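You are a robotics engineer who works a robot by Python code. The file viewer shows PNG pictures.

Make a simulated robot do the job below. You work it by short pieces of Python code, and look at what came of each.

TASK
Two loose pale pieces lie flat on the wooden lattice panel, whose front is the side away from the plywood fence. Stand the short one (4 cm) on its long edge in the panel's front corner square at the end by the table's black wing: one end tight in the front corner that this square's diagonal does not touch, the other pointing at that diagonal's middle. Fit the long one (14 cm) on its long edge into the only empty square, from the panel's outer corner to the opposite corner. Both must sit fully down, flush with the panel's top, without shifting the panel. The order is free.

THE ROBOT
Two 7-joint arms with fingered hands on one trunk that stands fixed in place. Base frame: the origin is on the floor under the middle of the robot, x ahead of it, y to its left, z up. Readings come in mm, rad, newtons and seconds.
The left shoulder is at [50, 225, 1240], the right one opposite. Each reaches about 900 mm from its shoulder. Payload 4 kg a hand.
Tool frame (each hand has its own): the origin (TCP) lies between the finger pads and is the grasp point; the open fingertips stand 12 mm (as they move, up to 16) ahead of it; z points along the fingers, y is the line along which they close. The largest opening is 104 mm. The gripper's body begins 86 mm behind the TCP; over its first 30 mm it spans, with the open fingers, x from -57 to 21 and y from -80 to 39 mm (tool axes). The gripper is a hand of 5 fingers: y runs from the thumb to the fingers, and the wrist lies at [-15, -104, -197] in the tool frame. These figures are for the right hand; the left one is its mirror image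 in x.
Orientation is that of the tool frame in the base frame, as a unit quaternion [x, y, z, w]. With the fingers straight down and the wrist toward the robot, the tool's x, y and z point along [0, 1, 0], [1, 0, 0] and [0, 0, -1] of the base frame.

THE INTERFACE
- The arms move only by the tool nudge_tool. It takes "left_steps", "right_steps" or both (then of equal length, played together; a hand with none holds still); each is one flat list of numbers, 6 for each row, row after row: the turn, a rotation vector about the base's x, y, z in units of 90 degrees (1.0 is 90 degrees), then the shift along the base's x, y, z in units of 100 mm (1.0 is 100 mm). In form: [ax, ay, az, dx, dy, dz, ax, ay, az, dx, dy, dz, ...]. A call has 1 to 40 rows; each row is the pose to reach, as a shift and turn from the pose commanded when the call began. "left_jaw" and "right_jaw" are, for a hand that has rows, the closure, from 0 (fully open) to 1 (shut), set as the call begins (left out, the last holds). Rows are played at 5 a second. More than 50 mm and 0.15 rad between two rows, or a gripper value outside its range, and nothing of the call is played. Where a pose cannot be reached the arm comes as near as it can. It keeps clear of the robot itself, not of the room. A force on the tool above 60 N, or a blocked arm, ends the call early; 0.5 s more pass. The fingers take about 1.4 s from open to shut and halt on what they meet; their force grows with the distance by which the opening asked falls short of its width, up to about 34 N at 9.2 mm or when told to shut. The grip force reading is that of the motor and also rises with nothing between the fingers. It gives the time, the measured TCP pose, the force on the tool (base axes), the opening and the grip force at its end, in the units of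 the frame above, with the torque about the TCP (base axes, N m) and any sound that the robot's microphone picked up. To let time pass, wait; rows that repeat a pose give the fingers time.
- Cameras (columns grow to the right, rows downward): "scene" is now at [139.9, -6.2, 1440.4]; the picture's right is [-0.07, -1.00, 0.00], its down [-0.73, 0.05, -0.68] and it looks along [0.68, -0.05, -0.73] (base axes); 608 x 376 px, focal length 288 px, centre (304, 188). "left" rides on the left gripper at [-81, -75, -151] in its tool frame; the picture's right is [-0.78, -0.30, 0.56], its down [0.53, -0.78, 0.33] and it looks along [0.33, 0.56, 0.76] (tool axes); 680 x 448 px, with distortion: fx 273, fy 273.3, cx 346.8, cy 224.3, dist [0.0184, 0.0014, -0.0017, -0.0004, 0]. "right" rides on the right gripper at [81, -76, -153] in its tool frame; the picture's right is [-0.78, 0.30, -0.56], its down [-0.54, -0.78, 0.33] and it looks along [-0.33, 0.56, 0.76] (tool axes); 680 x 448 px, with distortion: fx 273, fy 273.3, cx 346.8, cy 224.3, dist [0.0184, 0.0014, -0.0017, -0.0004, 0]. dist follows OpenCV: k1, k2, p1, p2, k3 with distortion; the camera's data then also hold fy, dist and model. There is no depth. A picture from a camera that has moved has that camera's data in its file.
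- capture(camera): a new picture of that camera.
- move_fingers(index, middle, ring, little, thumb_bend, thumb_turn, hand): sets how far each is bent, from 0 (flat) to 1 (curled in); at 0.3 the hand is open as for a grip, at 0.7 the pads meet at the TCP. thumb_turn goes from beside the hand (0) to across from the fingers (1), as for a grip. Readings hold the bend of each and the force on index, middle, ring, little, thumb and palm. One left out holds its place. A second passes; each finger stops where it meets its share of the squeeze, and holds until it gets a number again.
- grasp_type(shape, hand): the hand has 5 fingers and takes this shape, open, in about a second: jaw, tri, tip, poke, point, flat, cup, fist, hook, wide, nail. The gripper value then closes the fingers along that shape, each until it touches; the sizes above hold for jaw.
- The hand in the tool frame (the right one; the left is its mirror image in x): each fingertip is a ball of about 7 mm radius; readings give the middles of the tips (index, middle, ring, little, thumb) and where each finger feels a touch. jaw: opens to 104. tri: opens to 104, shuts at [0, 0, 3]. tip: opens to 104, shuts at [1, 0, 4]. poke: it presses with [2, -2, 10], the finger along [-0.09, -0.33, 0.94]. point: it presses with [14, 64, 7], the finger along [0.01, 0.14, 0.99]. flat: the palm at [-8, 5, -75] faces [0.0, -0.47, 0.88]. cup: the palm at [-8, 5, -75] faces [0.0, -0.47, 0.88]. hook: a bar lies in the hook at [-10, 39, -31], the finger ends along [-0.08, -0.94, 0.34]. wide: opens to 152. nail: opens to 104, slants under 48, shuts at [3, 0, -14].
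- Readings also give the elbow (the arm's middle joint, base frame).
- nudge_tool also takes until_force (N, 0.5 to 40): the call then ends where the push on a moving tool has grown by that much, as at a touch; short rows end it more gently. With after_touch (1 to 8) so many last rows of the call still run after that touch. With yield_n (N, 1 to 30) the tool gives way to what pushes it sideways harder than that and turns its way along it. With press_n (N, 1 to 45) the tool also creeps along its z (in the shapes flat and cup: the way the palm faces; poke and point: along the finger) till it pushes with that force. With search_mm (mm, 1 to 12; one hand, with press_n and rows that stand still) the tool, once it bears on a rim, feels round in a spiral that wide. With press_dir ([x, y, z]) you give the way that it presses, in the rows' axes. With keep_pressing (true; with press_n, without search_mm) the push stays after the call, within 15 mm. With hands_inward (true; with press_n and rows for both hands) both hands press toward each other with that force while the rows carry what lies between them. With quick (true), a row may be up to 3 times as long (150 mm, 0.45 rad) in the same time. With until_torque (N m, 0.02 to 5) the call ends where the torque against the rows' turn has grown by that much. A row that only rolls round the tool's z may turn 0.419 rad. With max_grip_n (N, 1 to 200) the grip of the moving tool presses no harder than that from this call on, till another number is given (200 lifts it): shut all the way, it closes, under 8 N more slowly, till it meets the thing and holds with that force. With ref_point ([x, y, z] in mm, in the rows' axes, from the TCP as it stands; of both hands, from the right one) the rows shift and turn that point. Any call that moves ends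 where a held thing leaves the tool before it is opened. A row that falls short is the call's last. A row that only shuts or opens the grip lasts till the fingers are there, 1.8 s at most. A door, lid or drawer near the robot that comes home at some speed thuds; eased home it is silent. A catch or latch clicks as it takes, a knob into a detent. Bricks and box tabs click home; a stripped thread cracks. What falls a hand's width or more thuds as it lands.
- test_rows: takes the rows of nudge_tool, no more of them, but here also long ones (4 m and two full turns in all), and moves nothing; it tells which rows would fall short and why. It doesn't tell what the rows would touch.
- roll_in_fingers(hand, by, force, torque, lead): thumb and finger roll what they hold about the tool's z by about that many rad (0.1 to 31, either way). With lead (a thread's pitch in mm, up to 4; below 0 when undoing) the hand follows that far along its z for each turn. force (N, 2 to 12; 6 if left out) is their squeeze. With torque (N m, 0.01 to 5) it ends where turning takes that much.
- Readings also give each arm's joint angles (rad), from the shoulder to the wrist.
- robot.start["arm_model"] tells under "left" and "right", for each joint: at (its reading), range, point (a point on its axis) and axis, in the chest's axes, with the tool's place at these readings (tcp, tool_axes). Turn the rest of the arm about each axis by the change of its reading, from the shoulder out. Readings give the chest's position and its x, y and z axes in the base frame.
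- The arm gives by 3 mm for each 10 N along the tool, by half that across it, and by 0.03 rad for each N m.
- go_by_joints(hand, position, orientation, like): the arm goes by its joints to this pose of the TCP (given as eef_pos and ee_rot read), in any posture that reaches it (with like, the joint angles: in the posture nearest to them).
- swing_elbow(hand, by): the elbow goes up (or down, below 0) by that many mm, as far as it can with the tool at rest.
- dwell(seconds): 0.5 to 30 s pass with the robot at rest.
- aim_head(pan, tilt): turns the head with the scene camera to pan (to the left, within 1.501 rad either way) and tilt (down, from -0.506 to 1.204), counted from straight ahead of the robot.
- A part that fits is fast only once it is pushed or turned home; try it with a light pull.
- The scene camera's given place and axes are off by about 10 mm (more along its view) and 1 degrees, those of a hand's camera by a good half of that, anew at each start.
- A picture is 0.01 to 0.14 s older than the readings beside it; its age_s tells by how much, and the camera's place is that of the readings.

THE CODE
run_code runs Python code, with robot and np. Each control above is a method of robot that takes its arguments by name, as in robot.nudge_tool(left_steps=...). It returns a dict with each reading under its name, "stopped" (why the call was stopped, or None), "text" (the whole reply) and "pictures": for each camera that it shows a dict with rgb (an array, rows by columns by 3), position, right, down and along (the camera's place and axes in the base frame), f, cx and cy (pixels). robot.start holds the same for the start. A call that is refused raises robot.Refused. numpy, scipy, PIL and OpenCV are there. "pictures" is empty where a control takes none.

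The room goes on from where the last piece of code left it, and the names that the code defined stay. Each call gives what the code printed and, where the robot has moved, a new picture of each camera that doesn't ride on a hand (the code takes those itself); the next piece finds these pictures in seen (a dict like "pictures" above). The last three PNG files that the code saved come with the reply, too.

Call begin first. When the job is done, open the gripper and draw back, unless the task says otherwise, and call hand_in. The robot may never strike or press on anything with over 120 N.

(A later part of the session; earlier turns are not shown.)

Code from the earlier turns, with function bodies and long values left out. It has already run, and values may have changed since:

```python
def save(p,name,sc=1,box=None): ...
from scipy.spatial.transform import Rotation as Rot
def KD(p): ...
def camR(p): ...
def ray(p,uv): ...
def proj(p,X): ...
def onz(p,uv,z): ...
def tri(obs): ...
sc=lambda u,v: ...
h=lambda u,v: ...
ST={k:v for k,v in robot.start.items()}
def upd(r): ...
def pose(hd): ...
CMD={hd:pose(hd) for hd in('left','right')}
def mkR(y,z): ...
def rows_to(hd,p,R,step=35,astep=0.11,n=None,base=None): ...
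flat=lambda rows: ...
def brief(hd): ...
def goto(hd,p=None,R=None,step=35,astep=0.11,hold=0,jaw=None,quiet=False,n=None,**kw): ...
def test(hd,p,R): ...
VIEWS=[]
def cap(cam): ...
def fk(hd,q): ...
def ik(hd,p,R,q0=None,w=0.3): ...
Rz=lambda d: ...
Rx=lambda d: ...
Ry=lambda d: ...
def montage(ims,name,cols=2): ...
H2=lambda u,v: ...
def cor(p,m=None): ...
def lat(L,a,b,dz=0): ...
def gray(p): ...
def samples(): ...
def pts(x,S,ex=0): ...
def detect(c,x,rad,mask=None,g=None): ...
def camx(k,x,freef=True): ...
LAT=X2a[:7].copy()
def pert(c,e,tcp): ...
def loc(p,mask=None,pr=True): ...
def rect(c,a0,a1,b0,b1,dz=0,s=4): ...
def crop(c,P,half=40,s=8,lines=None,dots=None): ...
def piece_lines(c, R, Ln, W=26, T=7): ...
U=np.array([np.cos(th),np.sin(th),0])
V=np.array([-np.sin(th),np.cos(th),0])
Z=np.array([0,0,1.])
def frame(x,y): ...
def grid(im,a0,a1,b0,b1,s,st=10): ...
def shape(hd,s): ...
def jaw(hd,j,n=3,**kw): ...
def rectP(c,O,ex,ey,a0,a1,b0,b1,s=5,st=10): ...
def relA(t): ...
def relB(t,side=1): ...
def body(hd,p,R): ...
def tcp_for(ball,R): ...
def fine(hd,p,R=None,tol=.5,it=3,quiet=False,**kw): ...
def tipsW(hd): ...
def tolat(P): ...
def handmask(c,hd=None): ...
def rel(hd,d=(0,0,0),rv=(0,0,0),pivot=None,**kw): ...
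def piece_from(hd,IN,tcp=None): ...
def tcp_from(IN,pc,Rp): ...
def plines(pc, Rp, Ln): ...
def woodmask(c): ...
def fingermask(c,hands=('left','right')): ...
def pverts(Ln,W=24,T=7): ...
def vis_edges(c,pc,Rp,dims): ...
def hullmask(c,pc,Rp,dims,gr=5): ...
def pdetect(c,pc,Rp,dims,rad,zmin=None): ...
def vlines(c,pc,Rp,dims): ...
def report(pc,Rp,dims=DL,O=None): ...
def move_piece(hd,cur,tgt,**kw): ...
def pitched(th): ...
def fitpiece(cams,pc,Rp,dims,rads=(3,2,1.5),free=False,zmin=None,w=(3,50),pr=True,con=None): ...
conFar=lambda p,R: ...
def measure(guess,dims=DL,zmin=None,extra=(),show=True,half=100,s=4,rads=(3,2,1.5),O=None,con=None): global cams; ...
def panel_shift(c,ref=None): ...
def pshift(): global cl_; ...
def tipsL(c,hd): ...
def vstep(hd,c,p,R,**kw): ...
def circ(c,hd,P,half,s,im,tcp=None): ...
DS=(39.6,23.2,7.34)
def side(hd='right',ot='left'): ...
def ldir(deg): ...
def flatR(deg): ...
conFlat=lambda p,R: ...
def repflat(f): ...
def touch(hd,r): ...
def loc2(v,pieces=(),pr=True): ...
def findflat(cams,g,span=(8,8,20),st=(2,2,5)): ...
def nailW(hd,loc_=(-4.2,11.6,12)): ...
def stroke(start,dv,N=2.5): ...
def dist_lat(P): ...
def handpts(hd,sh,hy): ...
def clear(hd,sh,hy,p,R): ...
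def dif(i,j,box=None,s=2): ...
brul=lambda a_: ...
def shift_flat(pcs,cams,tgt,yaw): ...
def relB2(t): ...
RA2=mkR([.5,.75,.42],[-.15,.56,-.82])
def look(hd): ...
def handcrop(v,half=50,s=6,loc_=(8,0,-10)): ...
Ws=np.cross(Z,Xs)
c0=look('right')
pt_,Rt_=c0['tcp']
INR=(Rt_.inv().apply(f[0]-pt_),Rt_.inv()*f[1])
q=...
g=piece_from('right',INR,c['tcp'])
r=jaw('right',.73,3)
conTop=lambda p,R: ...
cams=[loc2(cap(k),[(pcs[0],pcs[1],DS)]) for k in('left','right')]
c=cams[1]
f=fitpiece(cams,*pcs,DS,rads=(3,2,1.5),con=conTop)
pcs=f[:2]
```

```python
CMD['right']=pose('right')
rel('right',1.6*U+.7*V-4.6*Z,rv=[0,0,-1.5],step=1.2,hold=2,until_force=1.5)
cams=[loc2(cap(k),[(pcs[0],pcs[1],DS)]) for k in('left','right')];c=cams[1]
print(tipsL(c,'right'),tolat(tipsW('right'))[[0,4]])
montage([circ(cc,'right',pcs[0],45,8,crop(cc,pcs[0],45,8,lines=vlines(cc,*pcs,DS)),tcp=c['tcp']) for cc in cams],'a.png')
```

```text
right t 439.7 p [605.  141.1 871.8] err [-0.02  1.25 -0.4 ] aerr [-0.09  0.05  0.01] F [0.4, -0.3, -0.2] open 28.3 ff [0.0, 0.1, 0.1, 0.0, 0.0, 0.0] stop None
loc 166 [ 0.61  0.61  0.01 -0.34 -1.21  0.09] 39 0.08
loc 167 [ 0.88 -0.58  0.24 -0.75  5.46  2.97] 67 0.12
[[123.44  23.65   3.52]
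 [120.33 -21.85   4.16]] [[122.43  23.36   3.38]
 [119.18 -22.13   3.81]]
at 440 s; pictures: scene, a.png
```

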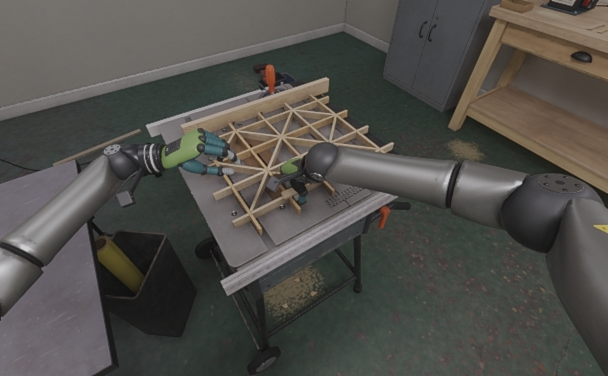

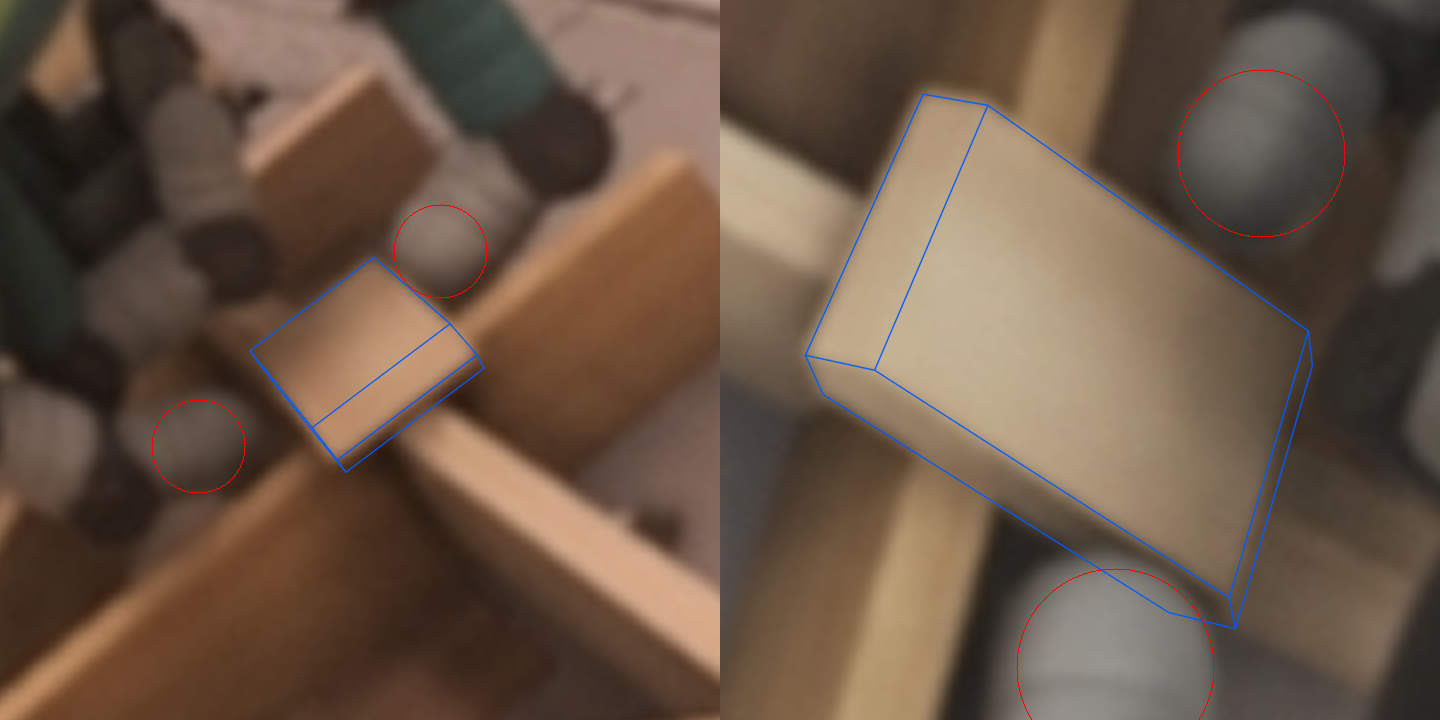

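```python
rel('right',-2.2*V-0.5*U-0.3*Z,n=2,hold=2)
c=loc2(cap('right'),[(pcs[0],pcs[1],DS)]);print(tipsL(c,'right'))
r=jaw('right',1.0,7,max_grip_n=5);brief('right');touch('right',r);print(ST['right_fingertips'])
cams=[loc2(cap(k),[(pcs[0],pcs[1],DS)]) for k in('left','right')];c=cams[1]
f=fitpiece(cams,*pcs,DS,rads=(3,2,1.5),con=conTop);repflat(f);print(tipsL(c,'right'));pcs=f[:2]
pt_,Rt_=c['tcp']; INR=(Rt_.inv().apply(f[0]-pt_),Rt_.inv()*f[1]);print(INR[0]);k0=c
montage([crop(cc,f[0],45,8,lines=vlines(cc,*f)) for cc in cams],'a.png')
```

```text
right t 440.6 p [603.  138.8 872.5] err [-0.1   0.14  0.6 ] aerr [-0.09  0.05  0.01] F [-0.1, 0.1, -0.2] open 28.3 ff [0.0, 0.0, 0.1, 0.0, 0.0, 0.0] stop None
loc 168 [ 0.63 -0.43 -0.66 -0.94  3.26  0.25] 63 0.1
[[123.43  20.51   3.35]
 [120.19 -24.98   3.92]]
right t 442.5 p [602.9 139.1 872.5] err [-0.2   0.44  0.6 ] aerr [-0.09  0.05  0.01] F [0.5, 0.1, 0.4] open 18.3 ff [5.2, 0.0, 0.0, 0.0, 5.1, 0.1] stop None
[[3.6, 11.0, -12.8], None, None, None, [3.3, -11.9, -14.7]] [0.01, 0.01, -0.09]
[[2.7, 16.0, -12.8], [-8.8, -2.8, -56.5], [-24.5, -6.6, -64.4], [-36.8, -6.4, -68.4], [2.9, -17.7, -15.4]]
loc 169 [ 0.6   0.64  0.03 -0.44 -1.16  0.01] 40 0.08
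loc 170 [ 0.62 -0.49 -0.58 -1.35  3.39  0.42] 65 0.11
fit [-0.29  0.58  0.   -0.22  0.38 18.31] [6, 30] 0.08
piece [110.86  -1.25   3.63] yaw -4.6 n [-0. -0.  1.]
[[122.29  13.96   1.96]
 [119.63 -19.65   4.26]]
[ 12.98   0.01 -14.63]
at 443 s; pictures: scene, a.png
```

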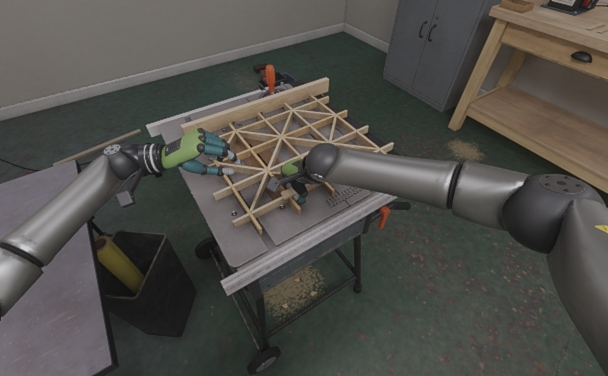

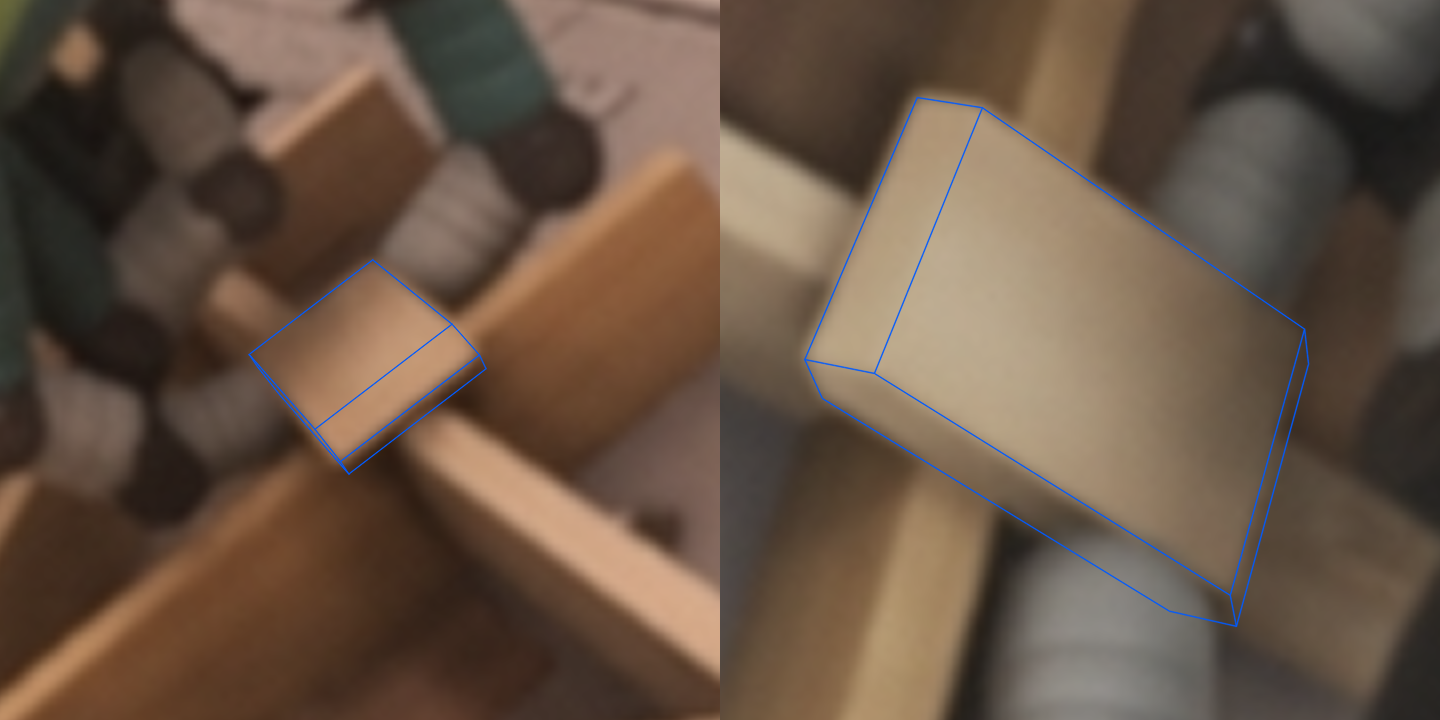

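```python
r=rel('right',[0,0,14],step=4,hold=1);touch('right',r);kk=[cap('right')]
HP2=lat(LAT,158,-30,0);HP2[2]=925
p0,R0=CMD['right'];rv=(RA2*R0.inv()).as_rotvec();print(np.degrees(np.linalg.norm(rv)))
pm=lat(LAT,160,-35,0);pm[2]=897
if not r['stopped']:
    r=goto('right',pm,R0,step=12);touch('right',r)
for fr,z in((.5,910),(1,925)):
    if r['stopped']:break
    p_=pm+(HP2-pm)*fr;p_[2]=z
    r=goto('right',p_,Rot.from_rotvec(rv*fr)*R0,step=8,astep=.06,hold=1);touch('right',r);kk.append(cap('right'))
print(ST['right_fingertips'])
montage([handcrop(v,40,6) for v in [VIEWS[k0['id']]]+kk],'a.png')
```

```text
right t 443.8 p [601.4 141.2 886.7] err [-1.7   2.54  0.8 ] aerr [-0.09  0.05  0.01] F [0.5, -0.7, -0.9] open 18.3 ff [5.1, 0.0, 0.0, 0.0, 5.1, 0.1] stop None
[[3.0, 10.5, -13.1], None, None, None, [2.8, -11.7, -15.5]] None
40.93293795583108
right t 445.2 p [604.1  90.  898.5] err [-1.33  0.25  1.5 ] aerr [0.01 0.01 0.01] F [0.4, 0.1, 0.4] open 18.3 ff [5.1, 0.1, 0.1, 0.0, 5.1, 0.0] stop None
[[2.6, 11.4, -12.3], None, None, None, [2.5, -11.7, -15.0]] None
right t 446.8 p [605.   93.2 910.7] err [-1.51  0.98  0.7 ] aerr [-0.05  0.09  0.03] F [0.4, -0.4, 0.1] open 18.3 ff [5.1, 0.1, 0.0, 0.1, 5.1, 0.0] stop None
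[[3.7, 10.8, -13.1], None, None, None, [4.0, -12.4, -14.9]] None
right t 448.5 p [607.6  95.9 925.2] err [0.01 1.22 0.2 ] aerr [-0.17 -0.11 -0.15] F [1.1, 0.0, -0.2] open 17.7 ff [5.3, 0.0, 0.0, 0.0, 5.2, 0.0] stop None
[[3.2, 10.8, -13.5], None, None, None, [2.3, -11.7, -15.2]] None
[[2.7, 16.0, -12.8], [-8.2, -2.1, -57.7], [-24.8, -5.1, -64.0], [-36.8, -6.4, -68.4], [2.2, -18.2, -14.9]]
at 449 s; pictures: scene, a.png
```

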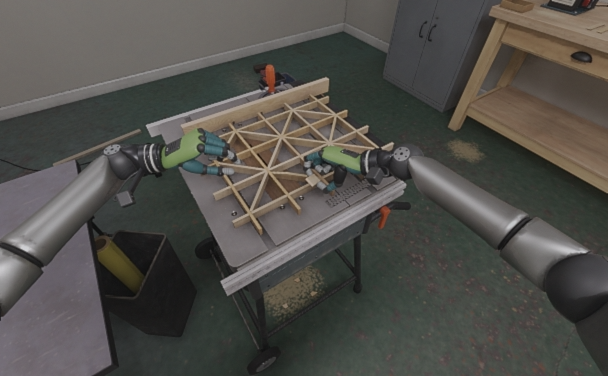

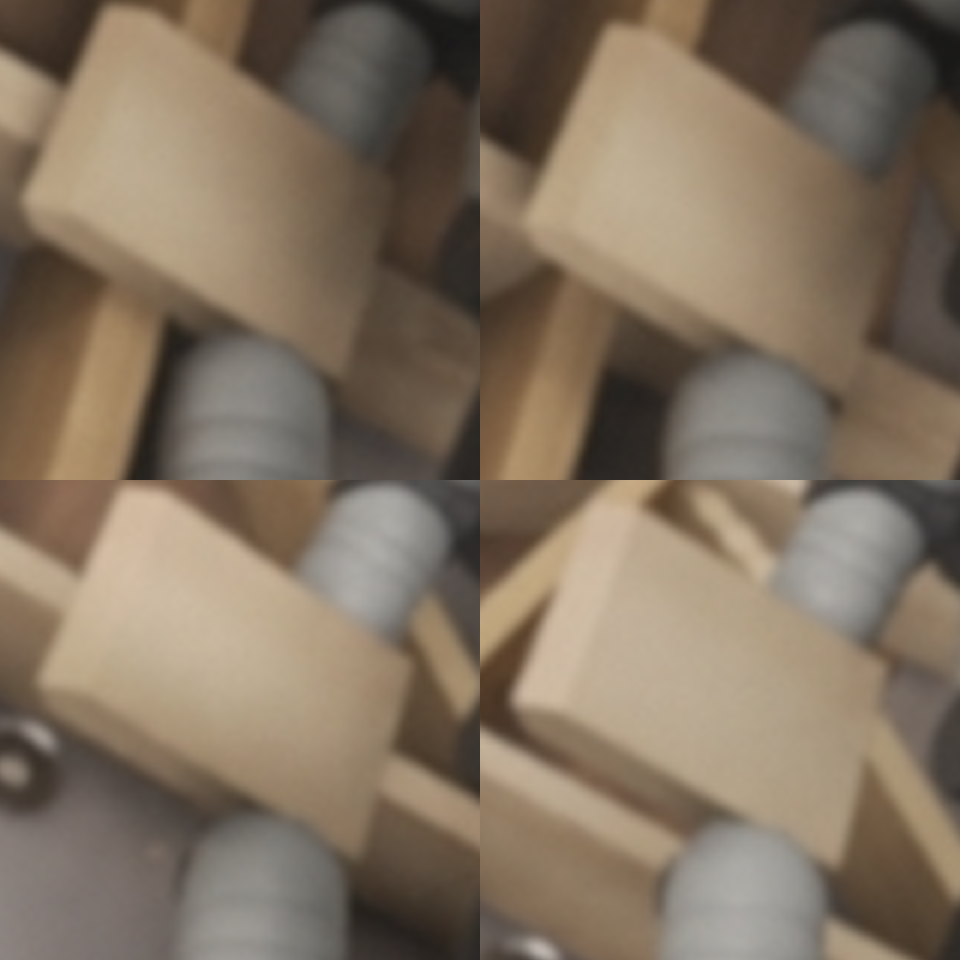

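```python
pc,Rp=piece_from('right',INR)
Fx=Rot.from_euler('y',180,degrees=True)   # piece frame -> right tool like axes
def Btarget(pc,Rp):
    Rt=Rp*Fx; RB=Rt*relB2(48); return tcp_for(pc+Rt.apply([8,2,0]),RB),RB
pB2,RB2=Btarget(pc,Rp)
print(body('left',pB2,RB2).round())
CMD['left']=pose('left')
jaw('left',.8,2)
goto('left',pB2-85*RB2.apply([0,0,1]),RB2,step=25)
goto('left',pB2-40*RB2.apply([0,0,1]),RB2,step=12,hold=1)
cams=[cor(cap(k)) for k in('left','right')]
f=fitpiece(cams,pc,Rp,DS,rads=(3,2,1.5),w=(2,100))
montage([crop(cc,f[0],45,8,lines=vlines(cc,*f)) for cc in cams],'a.png');brief('right')
```

```text
[[460. 233. 969.]
 [534. 313. 976.]
 [579. 194. 990.]]
left t 450.4 p [566.7 167.6 998.2] err [-0.62  2.69  1.57] aerr [ 0.08  0.01 -0.02] F [0.6, 0.5, 0.0] open 23.1 ff [0.0, 0.1, 0.0, 0.0, 0.0, 0.0] stop None
left t 451.7 p [578.9 130.3 970.6] err [-1.43  0.04 -0.43] aerr [-0.06 -0.07 -0.11] F [-0.4, -0.3, 0.0] open 23.1 ff [0.1, 0.0, 0.0, 0.0, 0.1, 0.0] stop None
fit [  0.87  -1.19  -0.49  14.71 -44.79  -1.03] [8, 40] 0.11
right t 451.7 p [607.9  95.7 925.2] err [0.31 1.02 0.2 ] aerr [-0.17 -0.11 -0.15] F [-0.3, 0.0, -0.3] open 17.7 ff [5.3, 0.0, 0.0, 0.0, 5.2, 0.0] stop None
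at 452 s; pictures: scene, a.png
```

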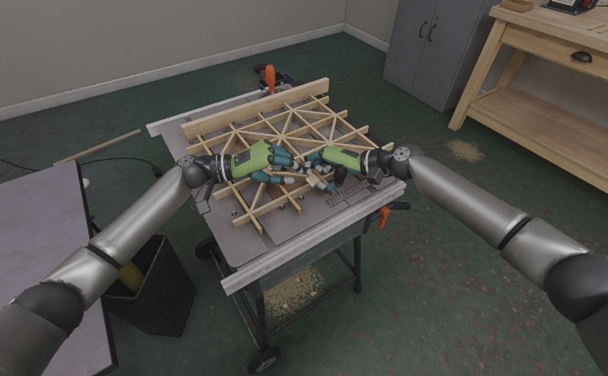

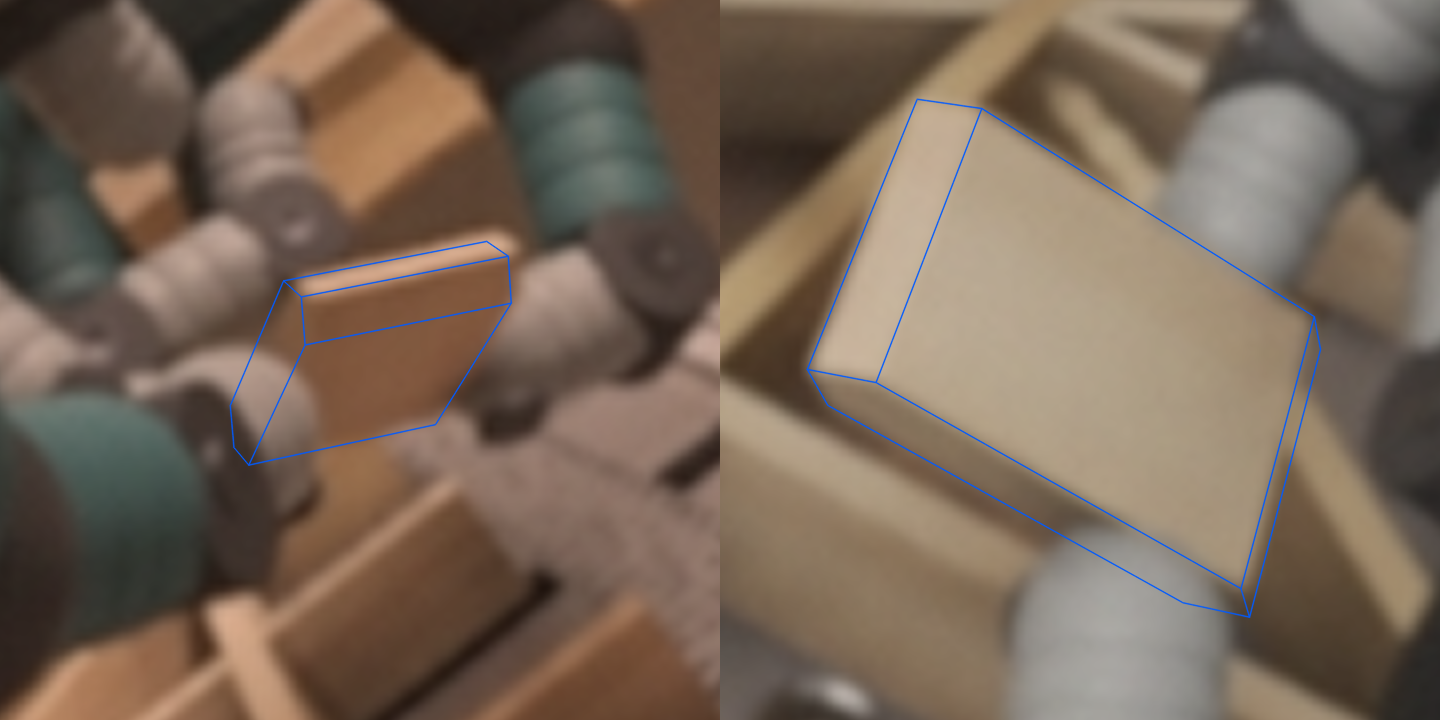

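```python
pc,Rp=0.5*(pc+f[0]),Rot.from_rotvec(.5*(f[1]*Rp.inv()).as_rotvec())*Rp
pB2,RB2=Btarget(pc,Rp)
goto('left',pB2-14*RB2.apply([0,0,1]),RB2,step=6,hold=1,until_force=3)
goto('left',pB2,RB2,step=3,hold=2,until_force=3)
Rt=Rp*Fx
print(Rt.inv().apply(tipsW('left')-pc)[[0,4]],ST['right_finger forces'])
cams=[cor(cap(k)) for k in('left','right')]
montage([circ(cc,'left',pc,45,8,crop(cc,pc,45,8,lines=vlines(cc,pc,Rp,DS)),tcp=pose('left')) for cc in cams],'a.png')
```

```text
left t 453.2 p [588.4 110.3 954.3] err [ 0.42  0.74 -1.58] aerr [-0.23  0.32 -0.11] F [-0.2, -0.2, 0.6] open 23.1 ff [0.0, 0.1, 0.1, 0.0, 0.1, 0.1] stop None
left t 454.8 p [592.4  98.7 948.2] err [ 0.2  -0.14  0.28] aerr [-0.23  0.32 -0.11] F [-1.1, -0.1, -0.4] open 23.1 ff [0.0, 0.0, 0.0, 0.1, 0.1, 0.0] stop None
[[  7.95   0.9  -16.74]
 [  8.4    1.64  18.56]] [5.8, 0.1, 0.0, 0.0, 5.8, 0.0]
at 455 s; pictures: scene, a.png
```

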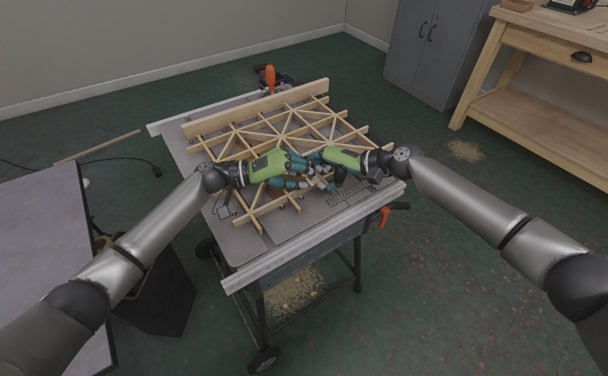

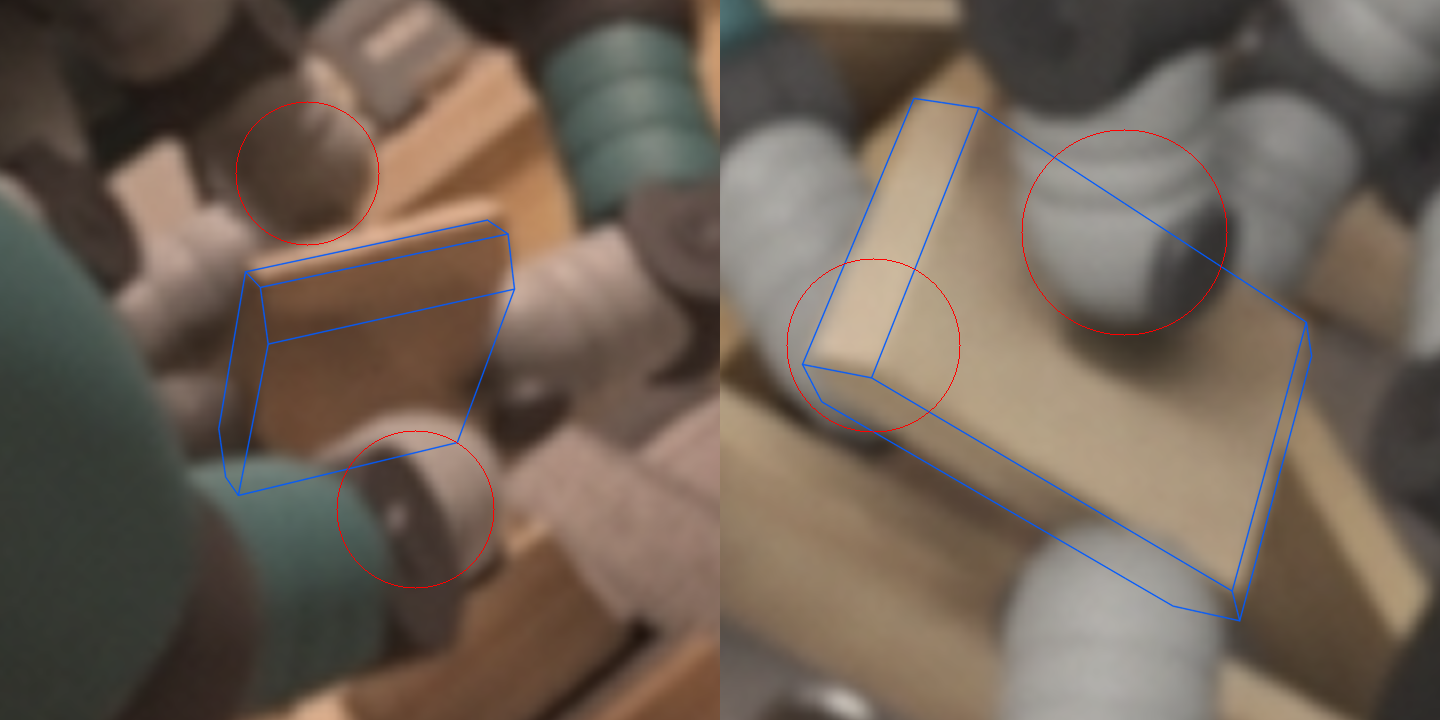

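```python
rel('left',Rt.apply([0,0.3,-1.9]),n=2,hold=1)
r=jaw('left',1.0,6,max_grip_n=6);brief('left');touch('left',r);brief('right');touch('right',r);print(ST['left_fingertips'])
cams=[cor(cap(k)) for k in('left','right')]
montage([crop(cc,pc,45,8,lines=vlines(cc,pc,Rp,DS)) for cc in cams],'a.png')
```

```text
left t 455.6 p [592.7  98.1 949.7] err [0.1  0.1  0.09] aerr [-0.23  0.32 -0.11] F [0.9, -0.4, 0.1] open 23.1 ff [0.0, 0.0, 0.1, 0.1, 0.0, 0.0] stop None
left t 458.1 p [592.7  97.9 949.5] err [ 0.1  -0.1  -0.11] aerr [-0.23  0.32 -0.11] F [-0.6, 0.0, 0.7] open 5.1 ff [5.5, 0.0, 0.0, 0.0, 5.9, 0.0] stop None
[[-1.9, 3.8, 3.8], None, None, None, [-0.1, -2.8, 2.7]] [-0.12, 0.1, 0.0]
right t 458.1 p [607.8  95.7 925.3] err [0.21 1.02 0.3 ] aerr [-0.17 -0.11 -0.15] F [0.6, 0.4, 0.4] open 17.9 ff [6.0, 0.1, 0.0, 0.0, 5.7, 0.0] stop None
[[2.9, 10.4, -12.7], None, None, None, [3.1, -12.6, -14.9]] [-0.13, -0.16, 0.26]
[[-0.6, 8.4, 4.3], [7.8, -3.7, -56.7], [24.7, -6.6, -64.0], [36.5, -7.8, -70.4], [-0.2, -9.0, 3.2]]
at 458 s; pictures: scene, a.png
```

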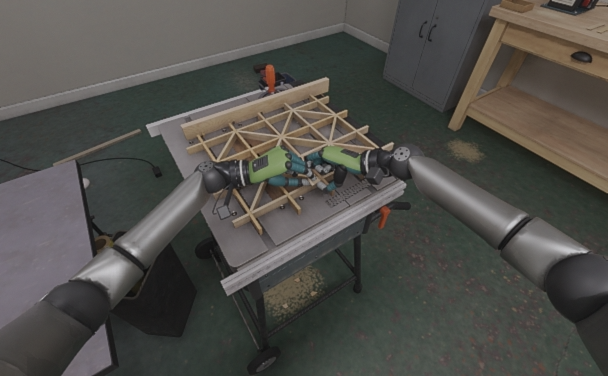

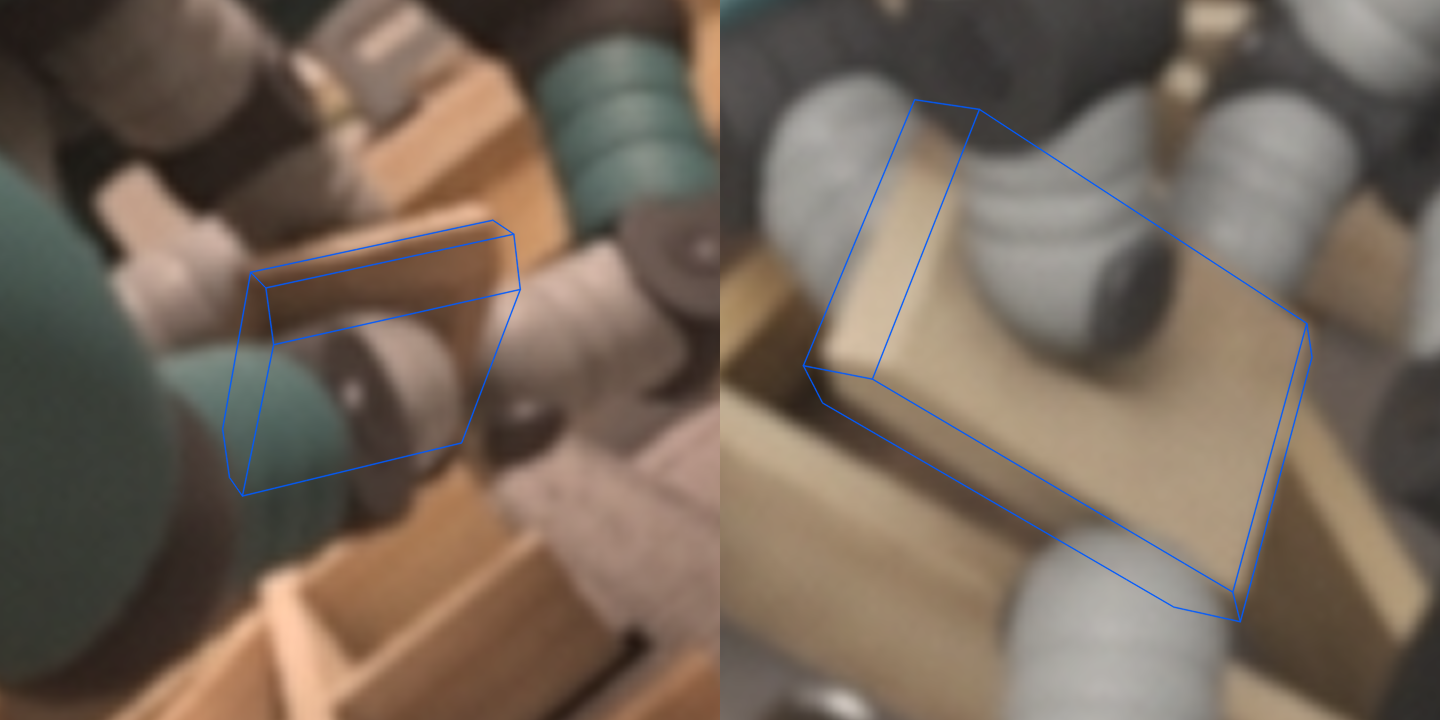

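```python
import inspect
print(ST.keys())
print(pc, Rp.as_matrix())
print(pose('left'),pose('right'))
print(CMD)
```

```text
dict_keys(['stopped', 'text', 't', 'left_eef_pos', 'left_ee_rot', 'left_wrist_force', 'left_torque', 'left_opening', 'left_finger_force', 'left_shape', 'left_bend', 'left_finger forces', 'left_fingertips', 'left_joint angles', 'left_elbow', 'right_eef_pos', 'right_ee_rot', 'right_wrist_force', 'right_torque', 'right_opening', 'right_finger_force', 'right_shape', 'right_bend', 'right_finger forces', 'right_fingertips', 'right_joint angles', 'right_elbow', 'chest position', 'chest axes', 'head pan, tilt', 'pictures', 'arm_model', "left joints allow a turn about the tool's z of", 'left_mean force', 'right_mean force', "right joints allow a turn about the tool's z of", 'left_touch', 'right_touch', 'stopped in row 6 (left hand)', 'heard', 'stopped in row 18 (left hand)', 'left_still pressing with', 'stopped in row 10 (left hand)', 'right_still pressing with', 'stopped in row 8 (right hand)', 'stopped in row 11 (left hand)'])
[599.13  91.75 942.  ] [[ 0.86  0.5   0.13]
 [-0.35  0.75 -0.56]
 [-0.38  0.43  0.82]]
(array([592.7,  97.9, 949.5]), Rotation.from_matrix(array([[ 0.95,  0.14,  0.3 ],
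                            [ 0.32, -0.55, -0.77],
                            [ 0.06,  0.82, -0.57]]))) (array([607.8,  95.7, 925.3]), Rotation.from_matrix(array([[-0.85,  0.5 , -0.15],
                            [ 0.35,  0.75,  0.56],
                            [ 0.39,  0.42, -0.82]])))
{'left': (array([592.6 ,  98.  , 949.61]), Rotation.from_matrix(array([[ 0.94,  0.13,  0.3 ],
                            [ 0.32, -0.56, -0.77],
                            [ 0.07,  0.82, -0.57]]))), 'right': (array([607.59,  94.68, 925.  ]), Rotation.from_matrix(array([[-0.85,  0.5 , -0.15],
                            [ 0.35,  0.75,  0.56],
                            [ 0.39,  0.42, -0.82]])))}
at 458 s; pictures: none, as the robot has not moved
```

```python
vl=cap('left');vr=cap('right');vs=cap('scene')
save(vl,'l.png',2);save(vr,'r.png',2);save(vs,'s.png',2)
brief('left');brief('right')
```

```text
left t 458.1 p [592.7  97.9 949.5] err [ 0.1  -0.1  -0.11] aerr [-0.23  0.32 -0.11] F [-0.6, 0.0, 0.7] open 5.1 ff [5.5, 0.0, 0.0, 0.0, 5.9, 0.0] stop None
right t 458.1 p [607.8  95.7 925.3] err [0.21 1.02 0.3 ] aerr [-0.17 -0.11 -0.15] F [0.6, 0.4, 0.4] open 17.9 ff [6.0, 0.1, 0.0, 0.0, 5.7, 0.0] stop None
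at 458 s; pictures: l.png, r.png, s.png
```

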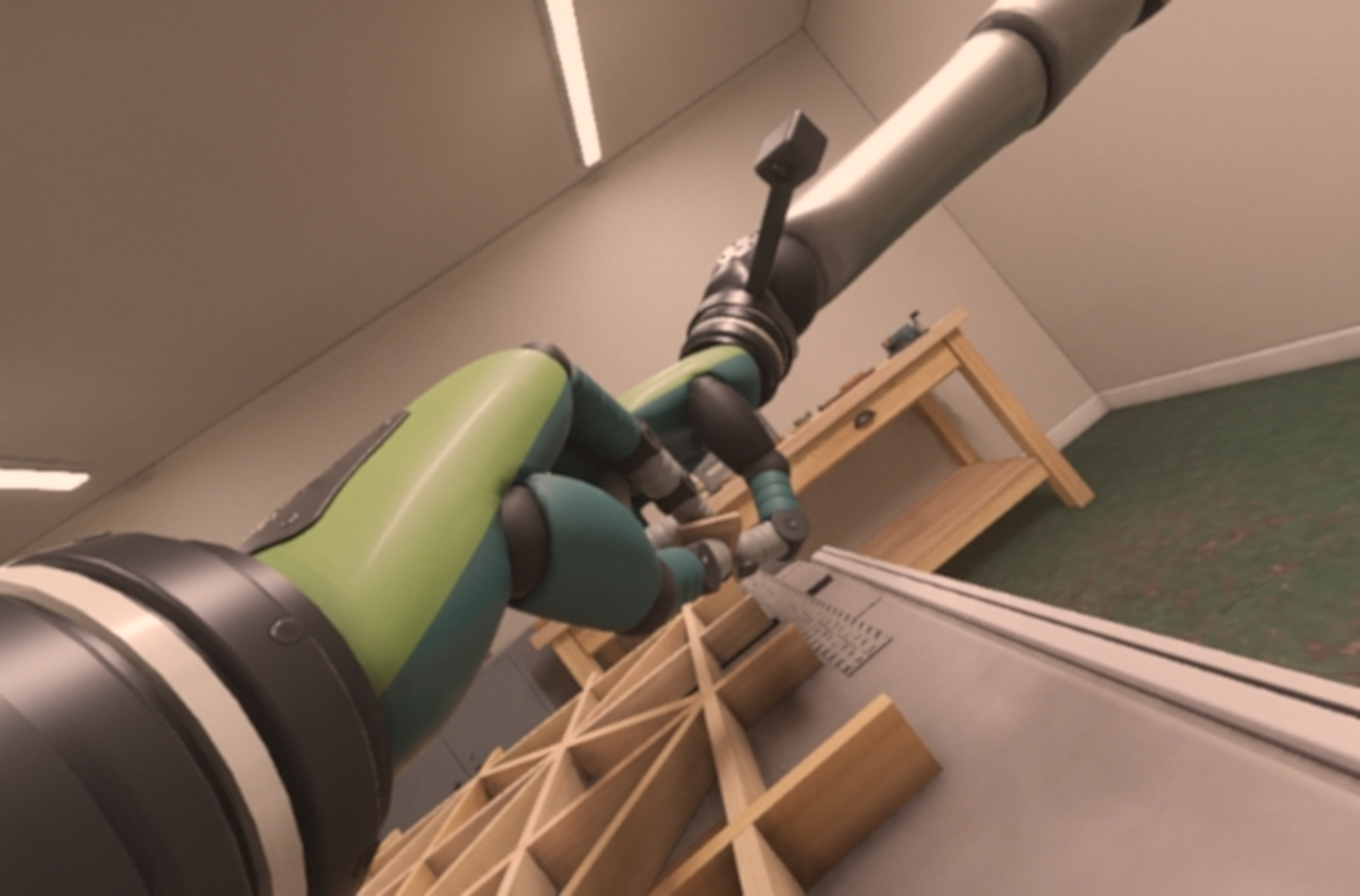

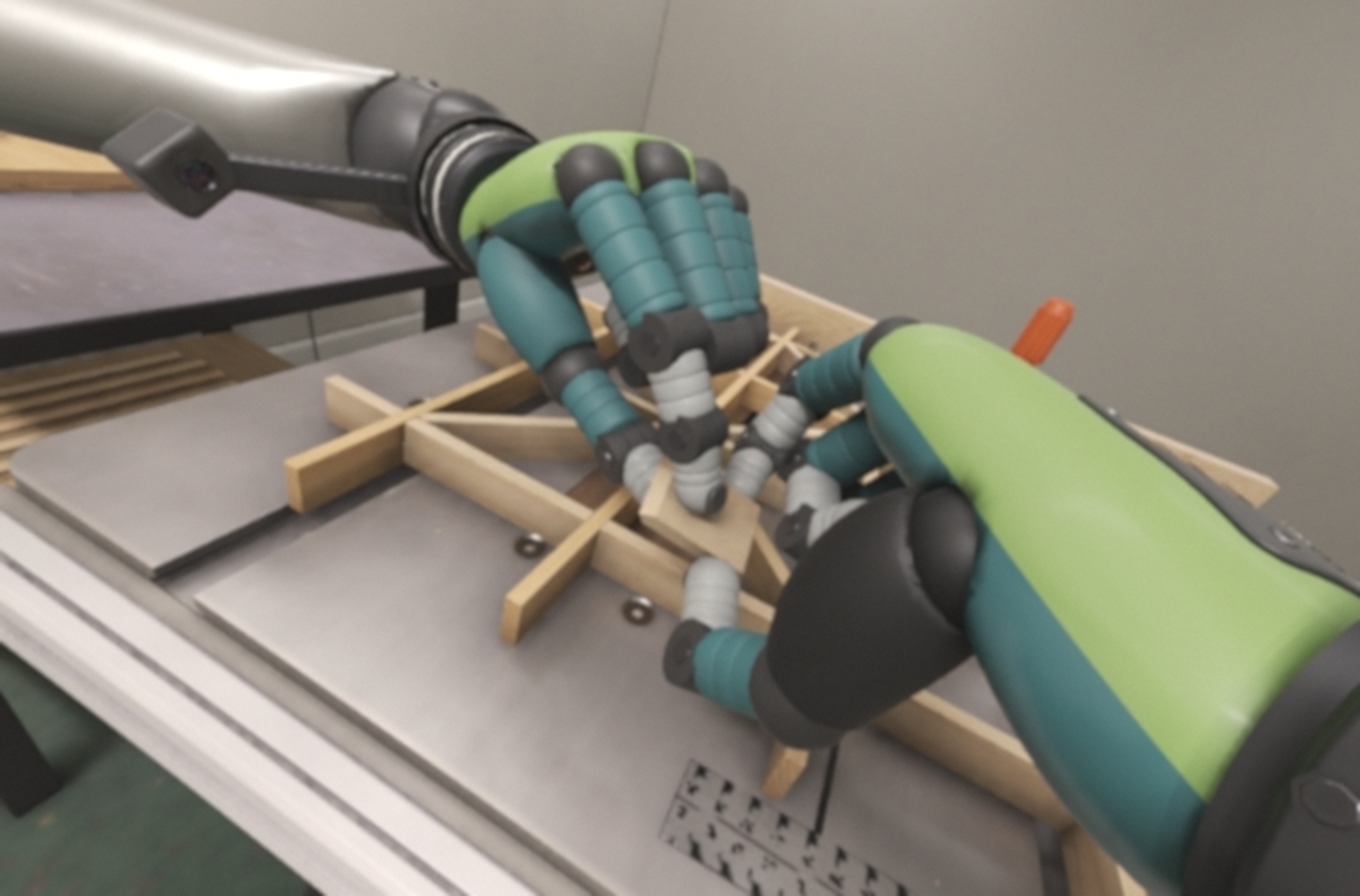

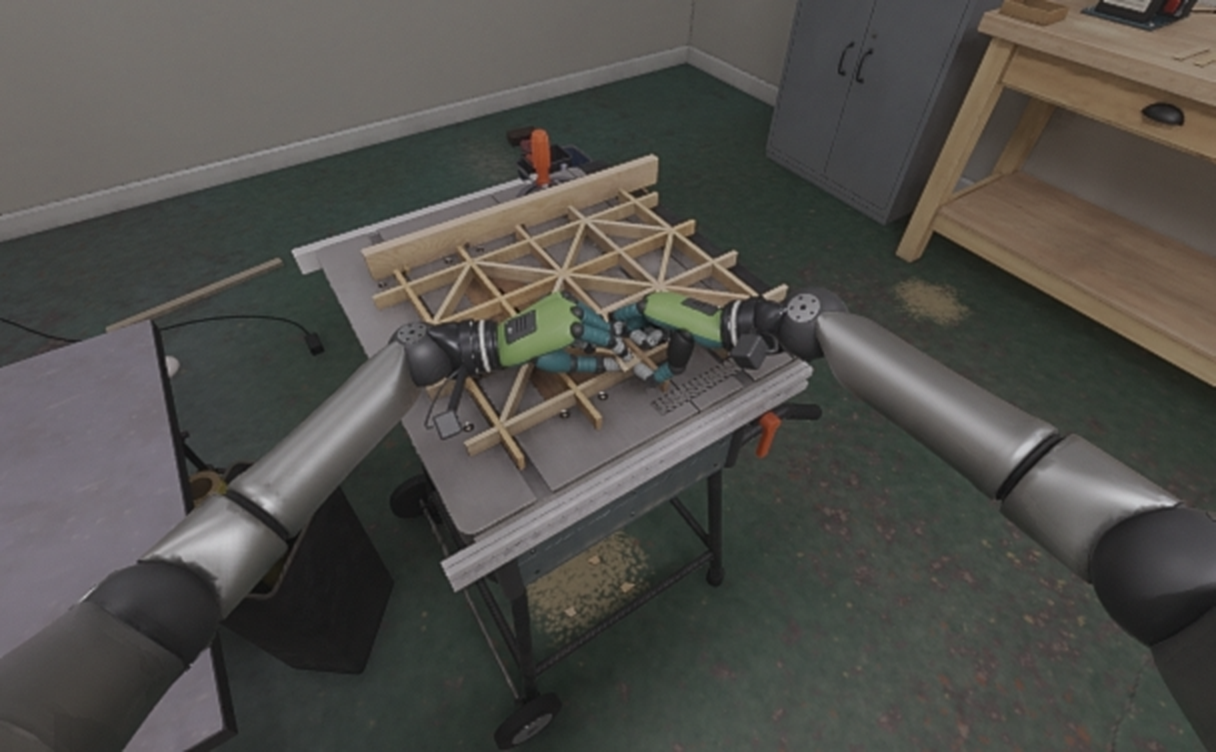

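```python
cr=cor(vr);cl=cor(vl)
f=fitpiece([cr,cl],pc+Rp.apply([0,0,1.7]),Rp,DS,rads=(3,2,1.5))
montage([crop(c,f[0],50,6,lines=vlines(c,*f)) for c in (cr,cl)]+[crop(c,f[0],50,6) for c in (cr,cl)],'a.png')
p,R=pose('left')
print(f[1].inv().apply(tipsW('left')-f[0])[[0,4]])
print(f[1].inv().apply(tipsW('right')-f[0])[[0,1,4]])
print(ST['left_touch'],ST['right_touch'])
```

```text
fit [  1.07  -0.26  -0.7  127.09 103.26  98.59] [16, 3] 0.14
[[-10.39   1.97   7.04]
 [ -7.75   2.27 -10.2 ]]
[[  9.78  15.73  -2.33]
 [ 12.03  -0.76  44.42]
 [  7.76 -18.4    1.34]]
[[-1.9, 3.8, 3.8], None, None, None, [-0.1, -2.8, 2.7]] [[2.9, 10.4, -12.7], None, None, None, [3.1, -12.6, -14.9]]
at 458 s; pictures: a.png
```

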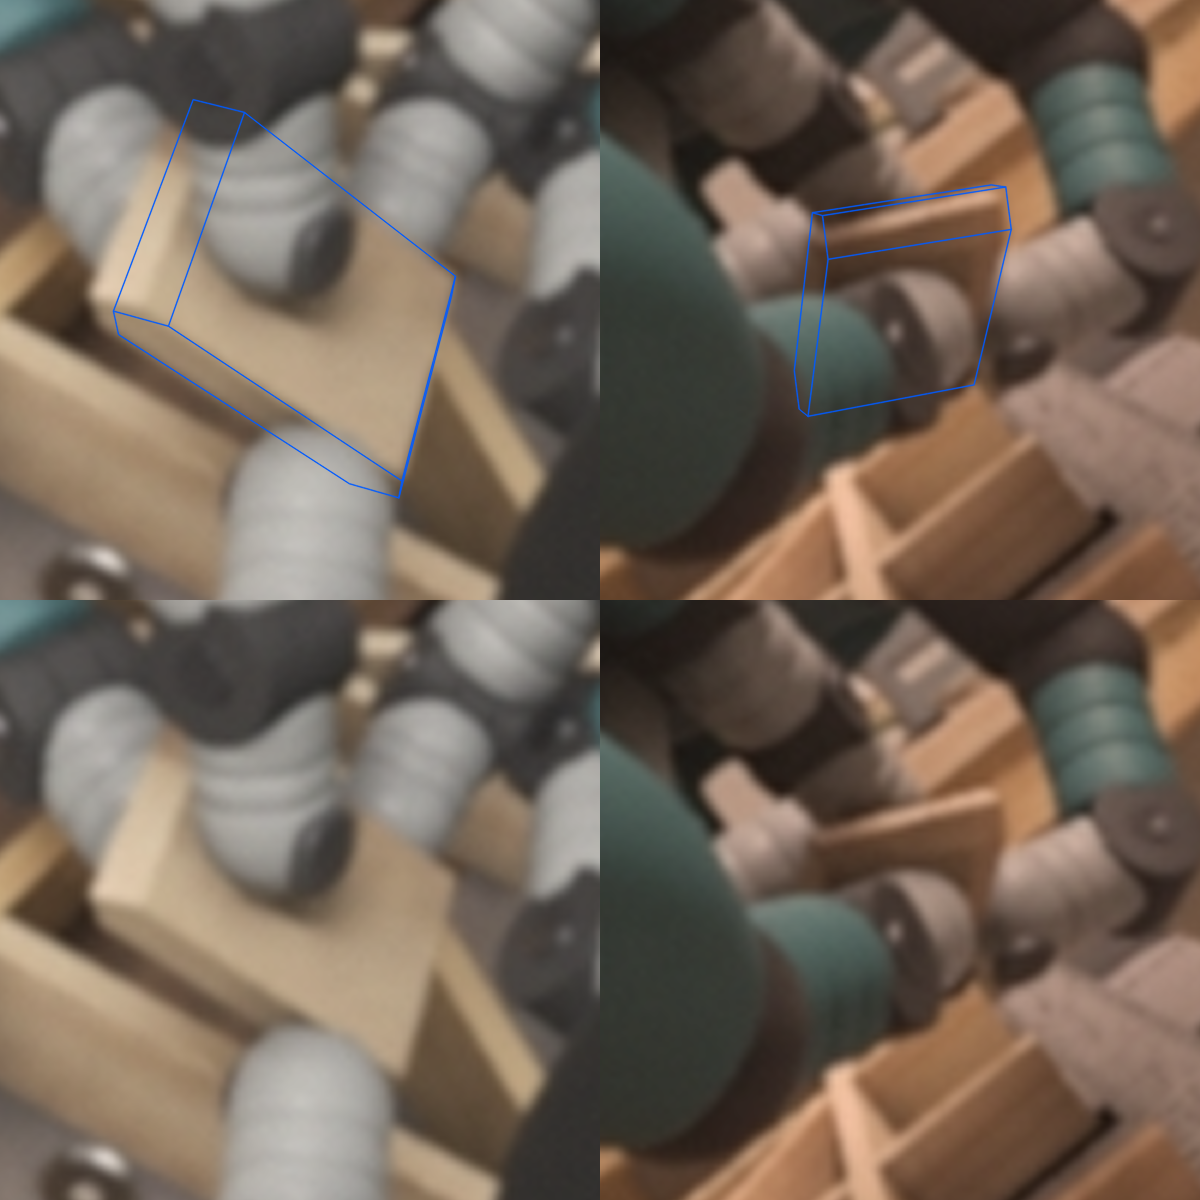

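```python
p,R=pose('left')
pcH=pc+Rp.apply([0,0,1.7])
INL=(R.inv().apply(pcH-p),R.inv()*Rp)
r=jaw('right',0.71,n=4)
brief('left');brief('right');print(r.get('left_touch'),r.get('right_touch'),r.get('heard'))
vr=cap('right');vl=cap('left')
montage([crop(cor(v),pcH,50,6) for v in (vr,vl)],'a.png')
```

```text
left t 459.9 p [592.7  98.1 949.7] err [0.1  0.1  0.09] aerr [-0.23  0.32 -0.11] F [-0.2, -0.2, 0.9] open 5.1 ff [5.6, 0.0, 0.0, 0.1, 5.7, 0.0] stop None
right t 459.9 p [607.8  95.7 925.2] err [0.21 1.02 0.2 ] aerr [-0.17 -0.11 -0.15] F [0.4, 0.5, 0.7] open 29.0 ff [0.0, 0.0, 0.1, 0.0, 0.1, 0.0] stop None
[[-1.2, 3.6, 2.7], None, None, None, [-0.3, -2.9, 2.8]] None None
at 460 s; pictures: scene, a.png
```

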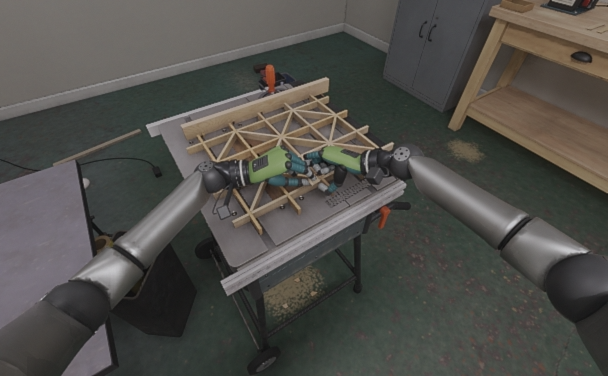

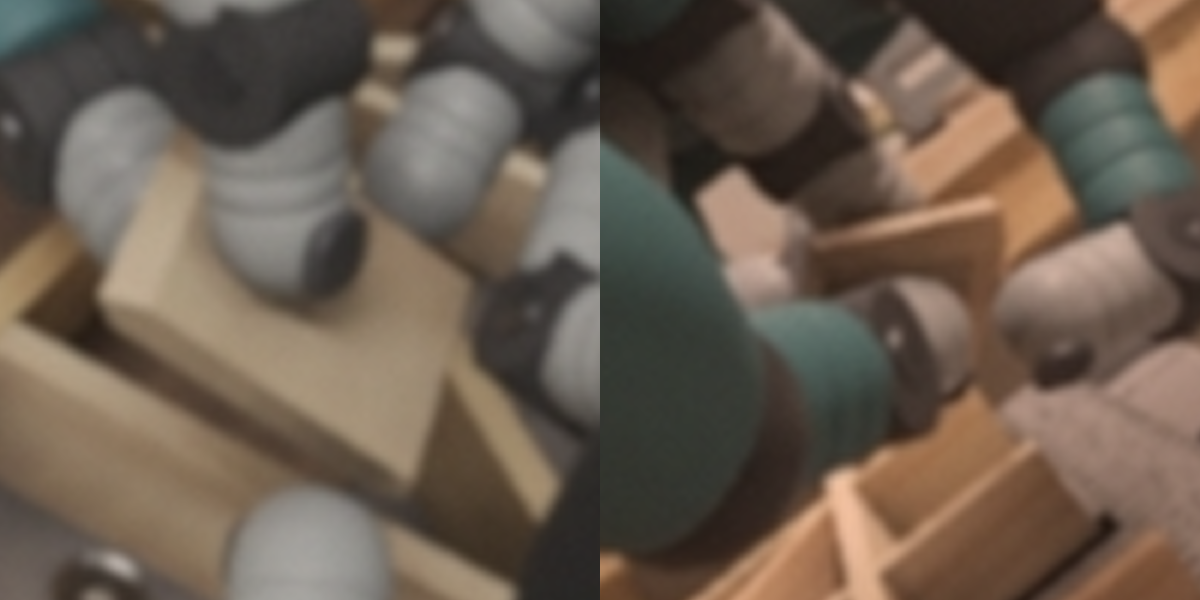

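```python
CMD['right']=pose('right')
d=Rp.apply([14,0,12])
rel('right',d,step=6,quiet=True)
print(ST['left_finger forces'],ST['right_finger forces'],ST['left_wrist_force'])
rel('right',Rp.apply([15,0,25])+[0,0,5],step=12)
brief('left')
vr=cap('right');vl=cap('left')
cr=loc2(vr,[(pcH,Rp,DS)]);cl=cor(vl)
montage([crop(c,pcH,50,6,lines=vlines(c,pcH,Rp,DS)) for c in (cr,cl)]+[crop(c,pcH,50,6) for c in (cr,cl)],'a.png')
```

```text
[5.7, 0.0, 0.0, 0.0, 5.6, 0.0] [0.1, 0.1, 0.1, 0.1, 0.0, 0.0] [0.4, -0.2, -0.6]
right t 462.1 p [636.5  65.3 950. ] err [-0.99  0.45  0.39] aerr [0. 0. 0.] F [-0.6, 0.0, -0.1] open 29.0 ff [0.0, 0.0, 0.0, 0.0, 0.1, 0.0] stop None
left t 462.1 p [592.7  98.  949.7] err [ 0.1  -0.    0.09] aerr [-0.23  0.32 -0.11] F [0.6, -0.2, -0.9] open 5.1 ff [5.5, 0.1, 0.0, 0.0, 5.7, 0.1] stop None
loc 185 [ 0.24  0.83 -0.09  0.08 -0.5  -0.15] 44 0.13
at 462 s; pictures: scene, a.png
```

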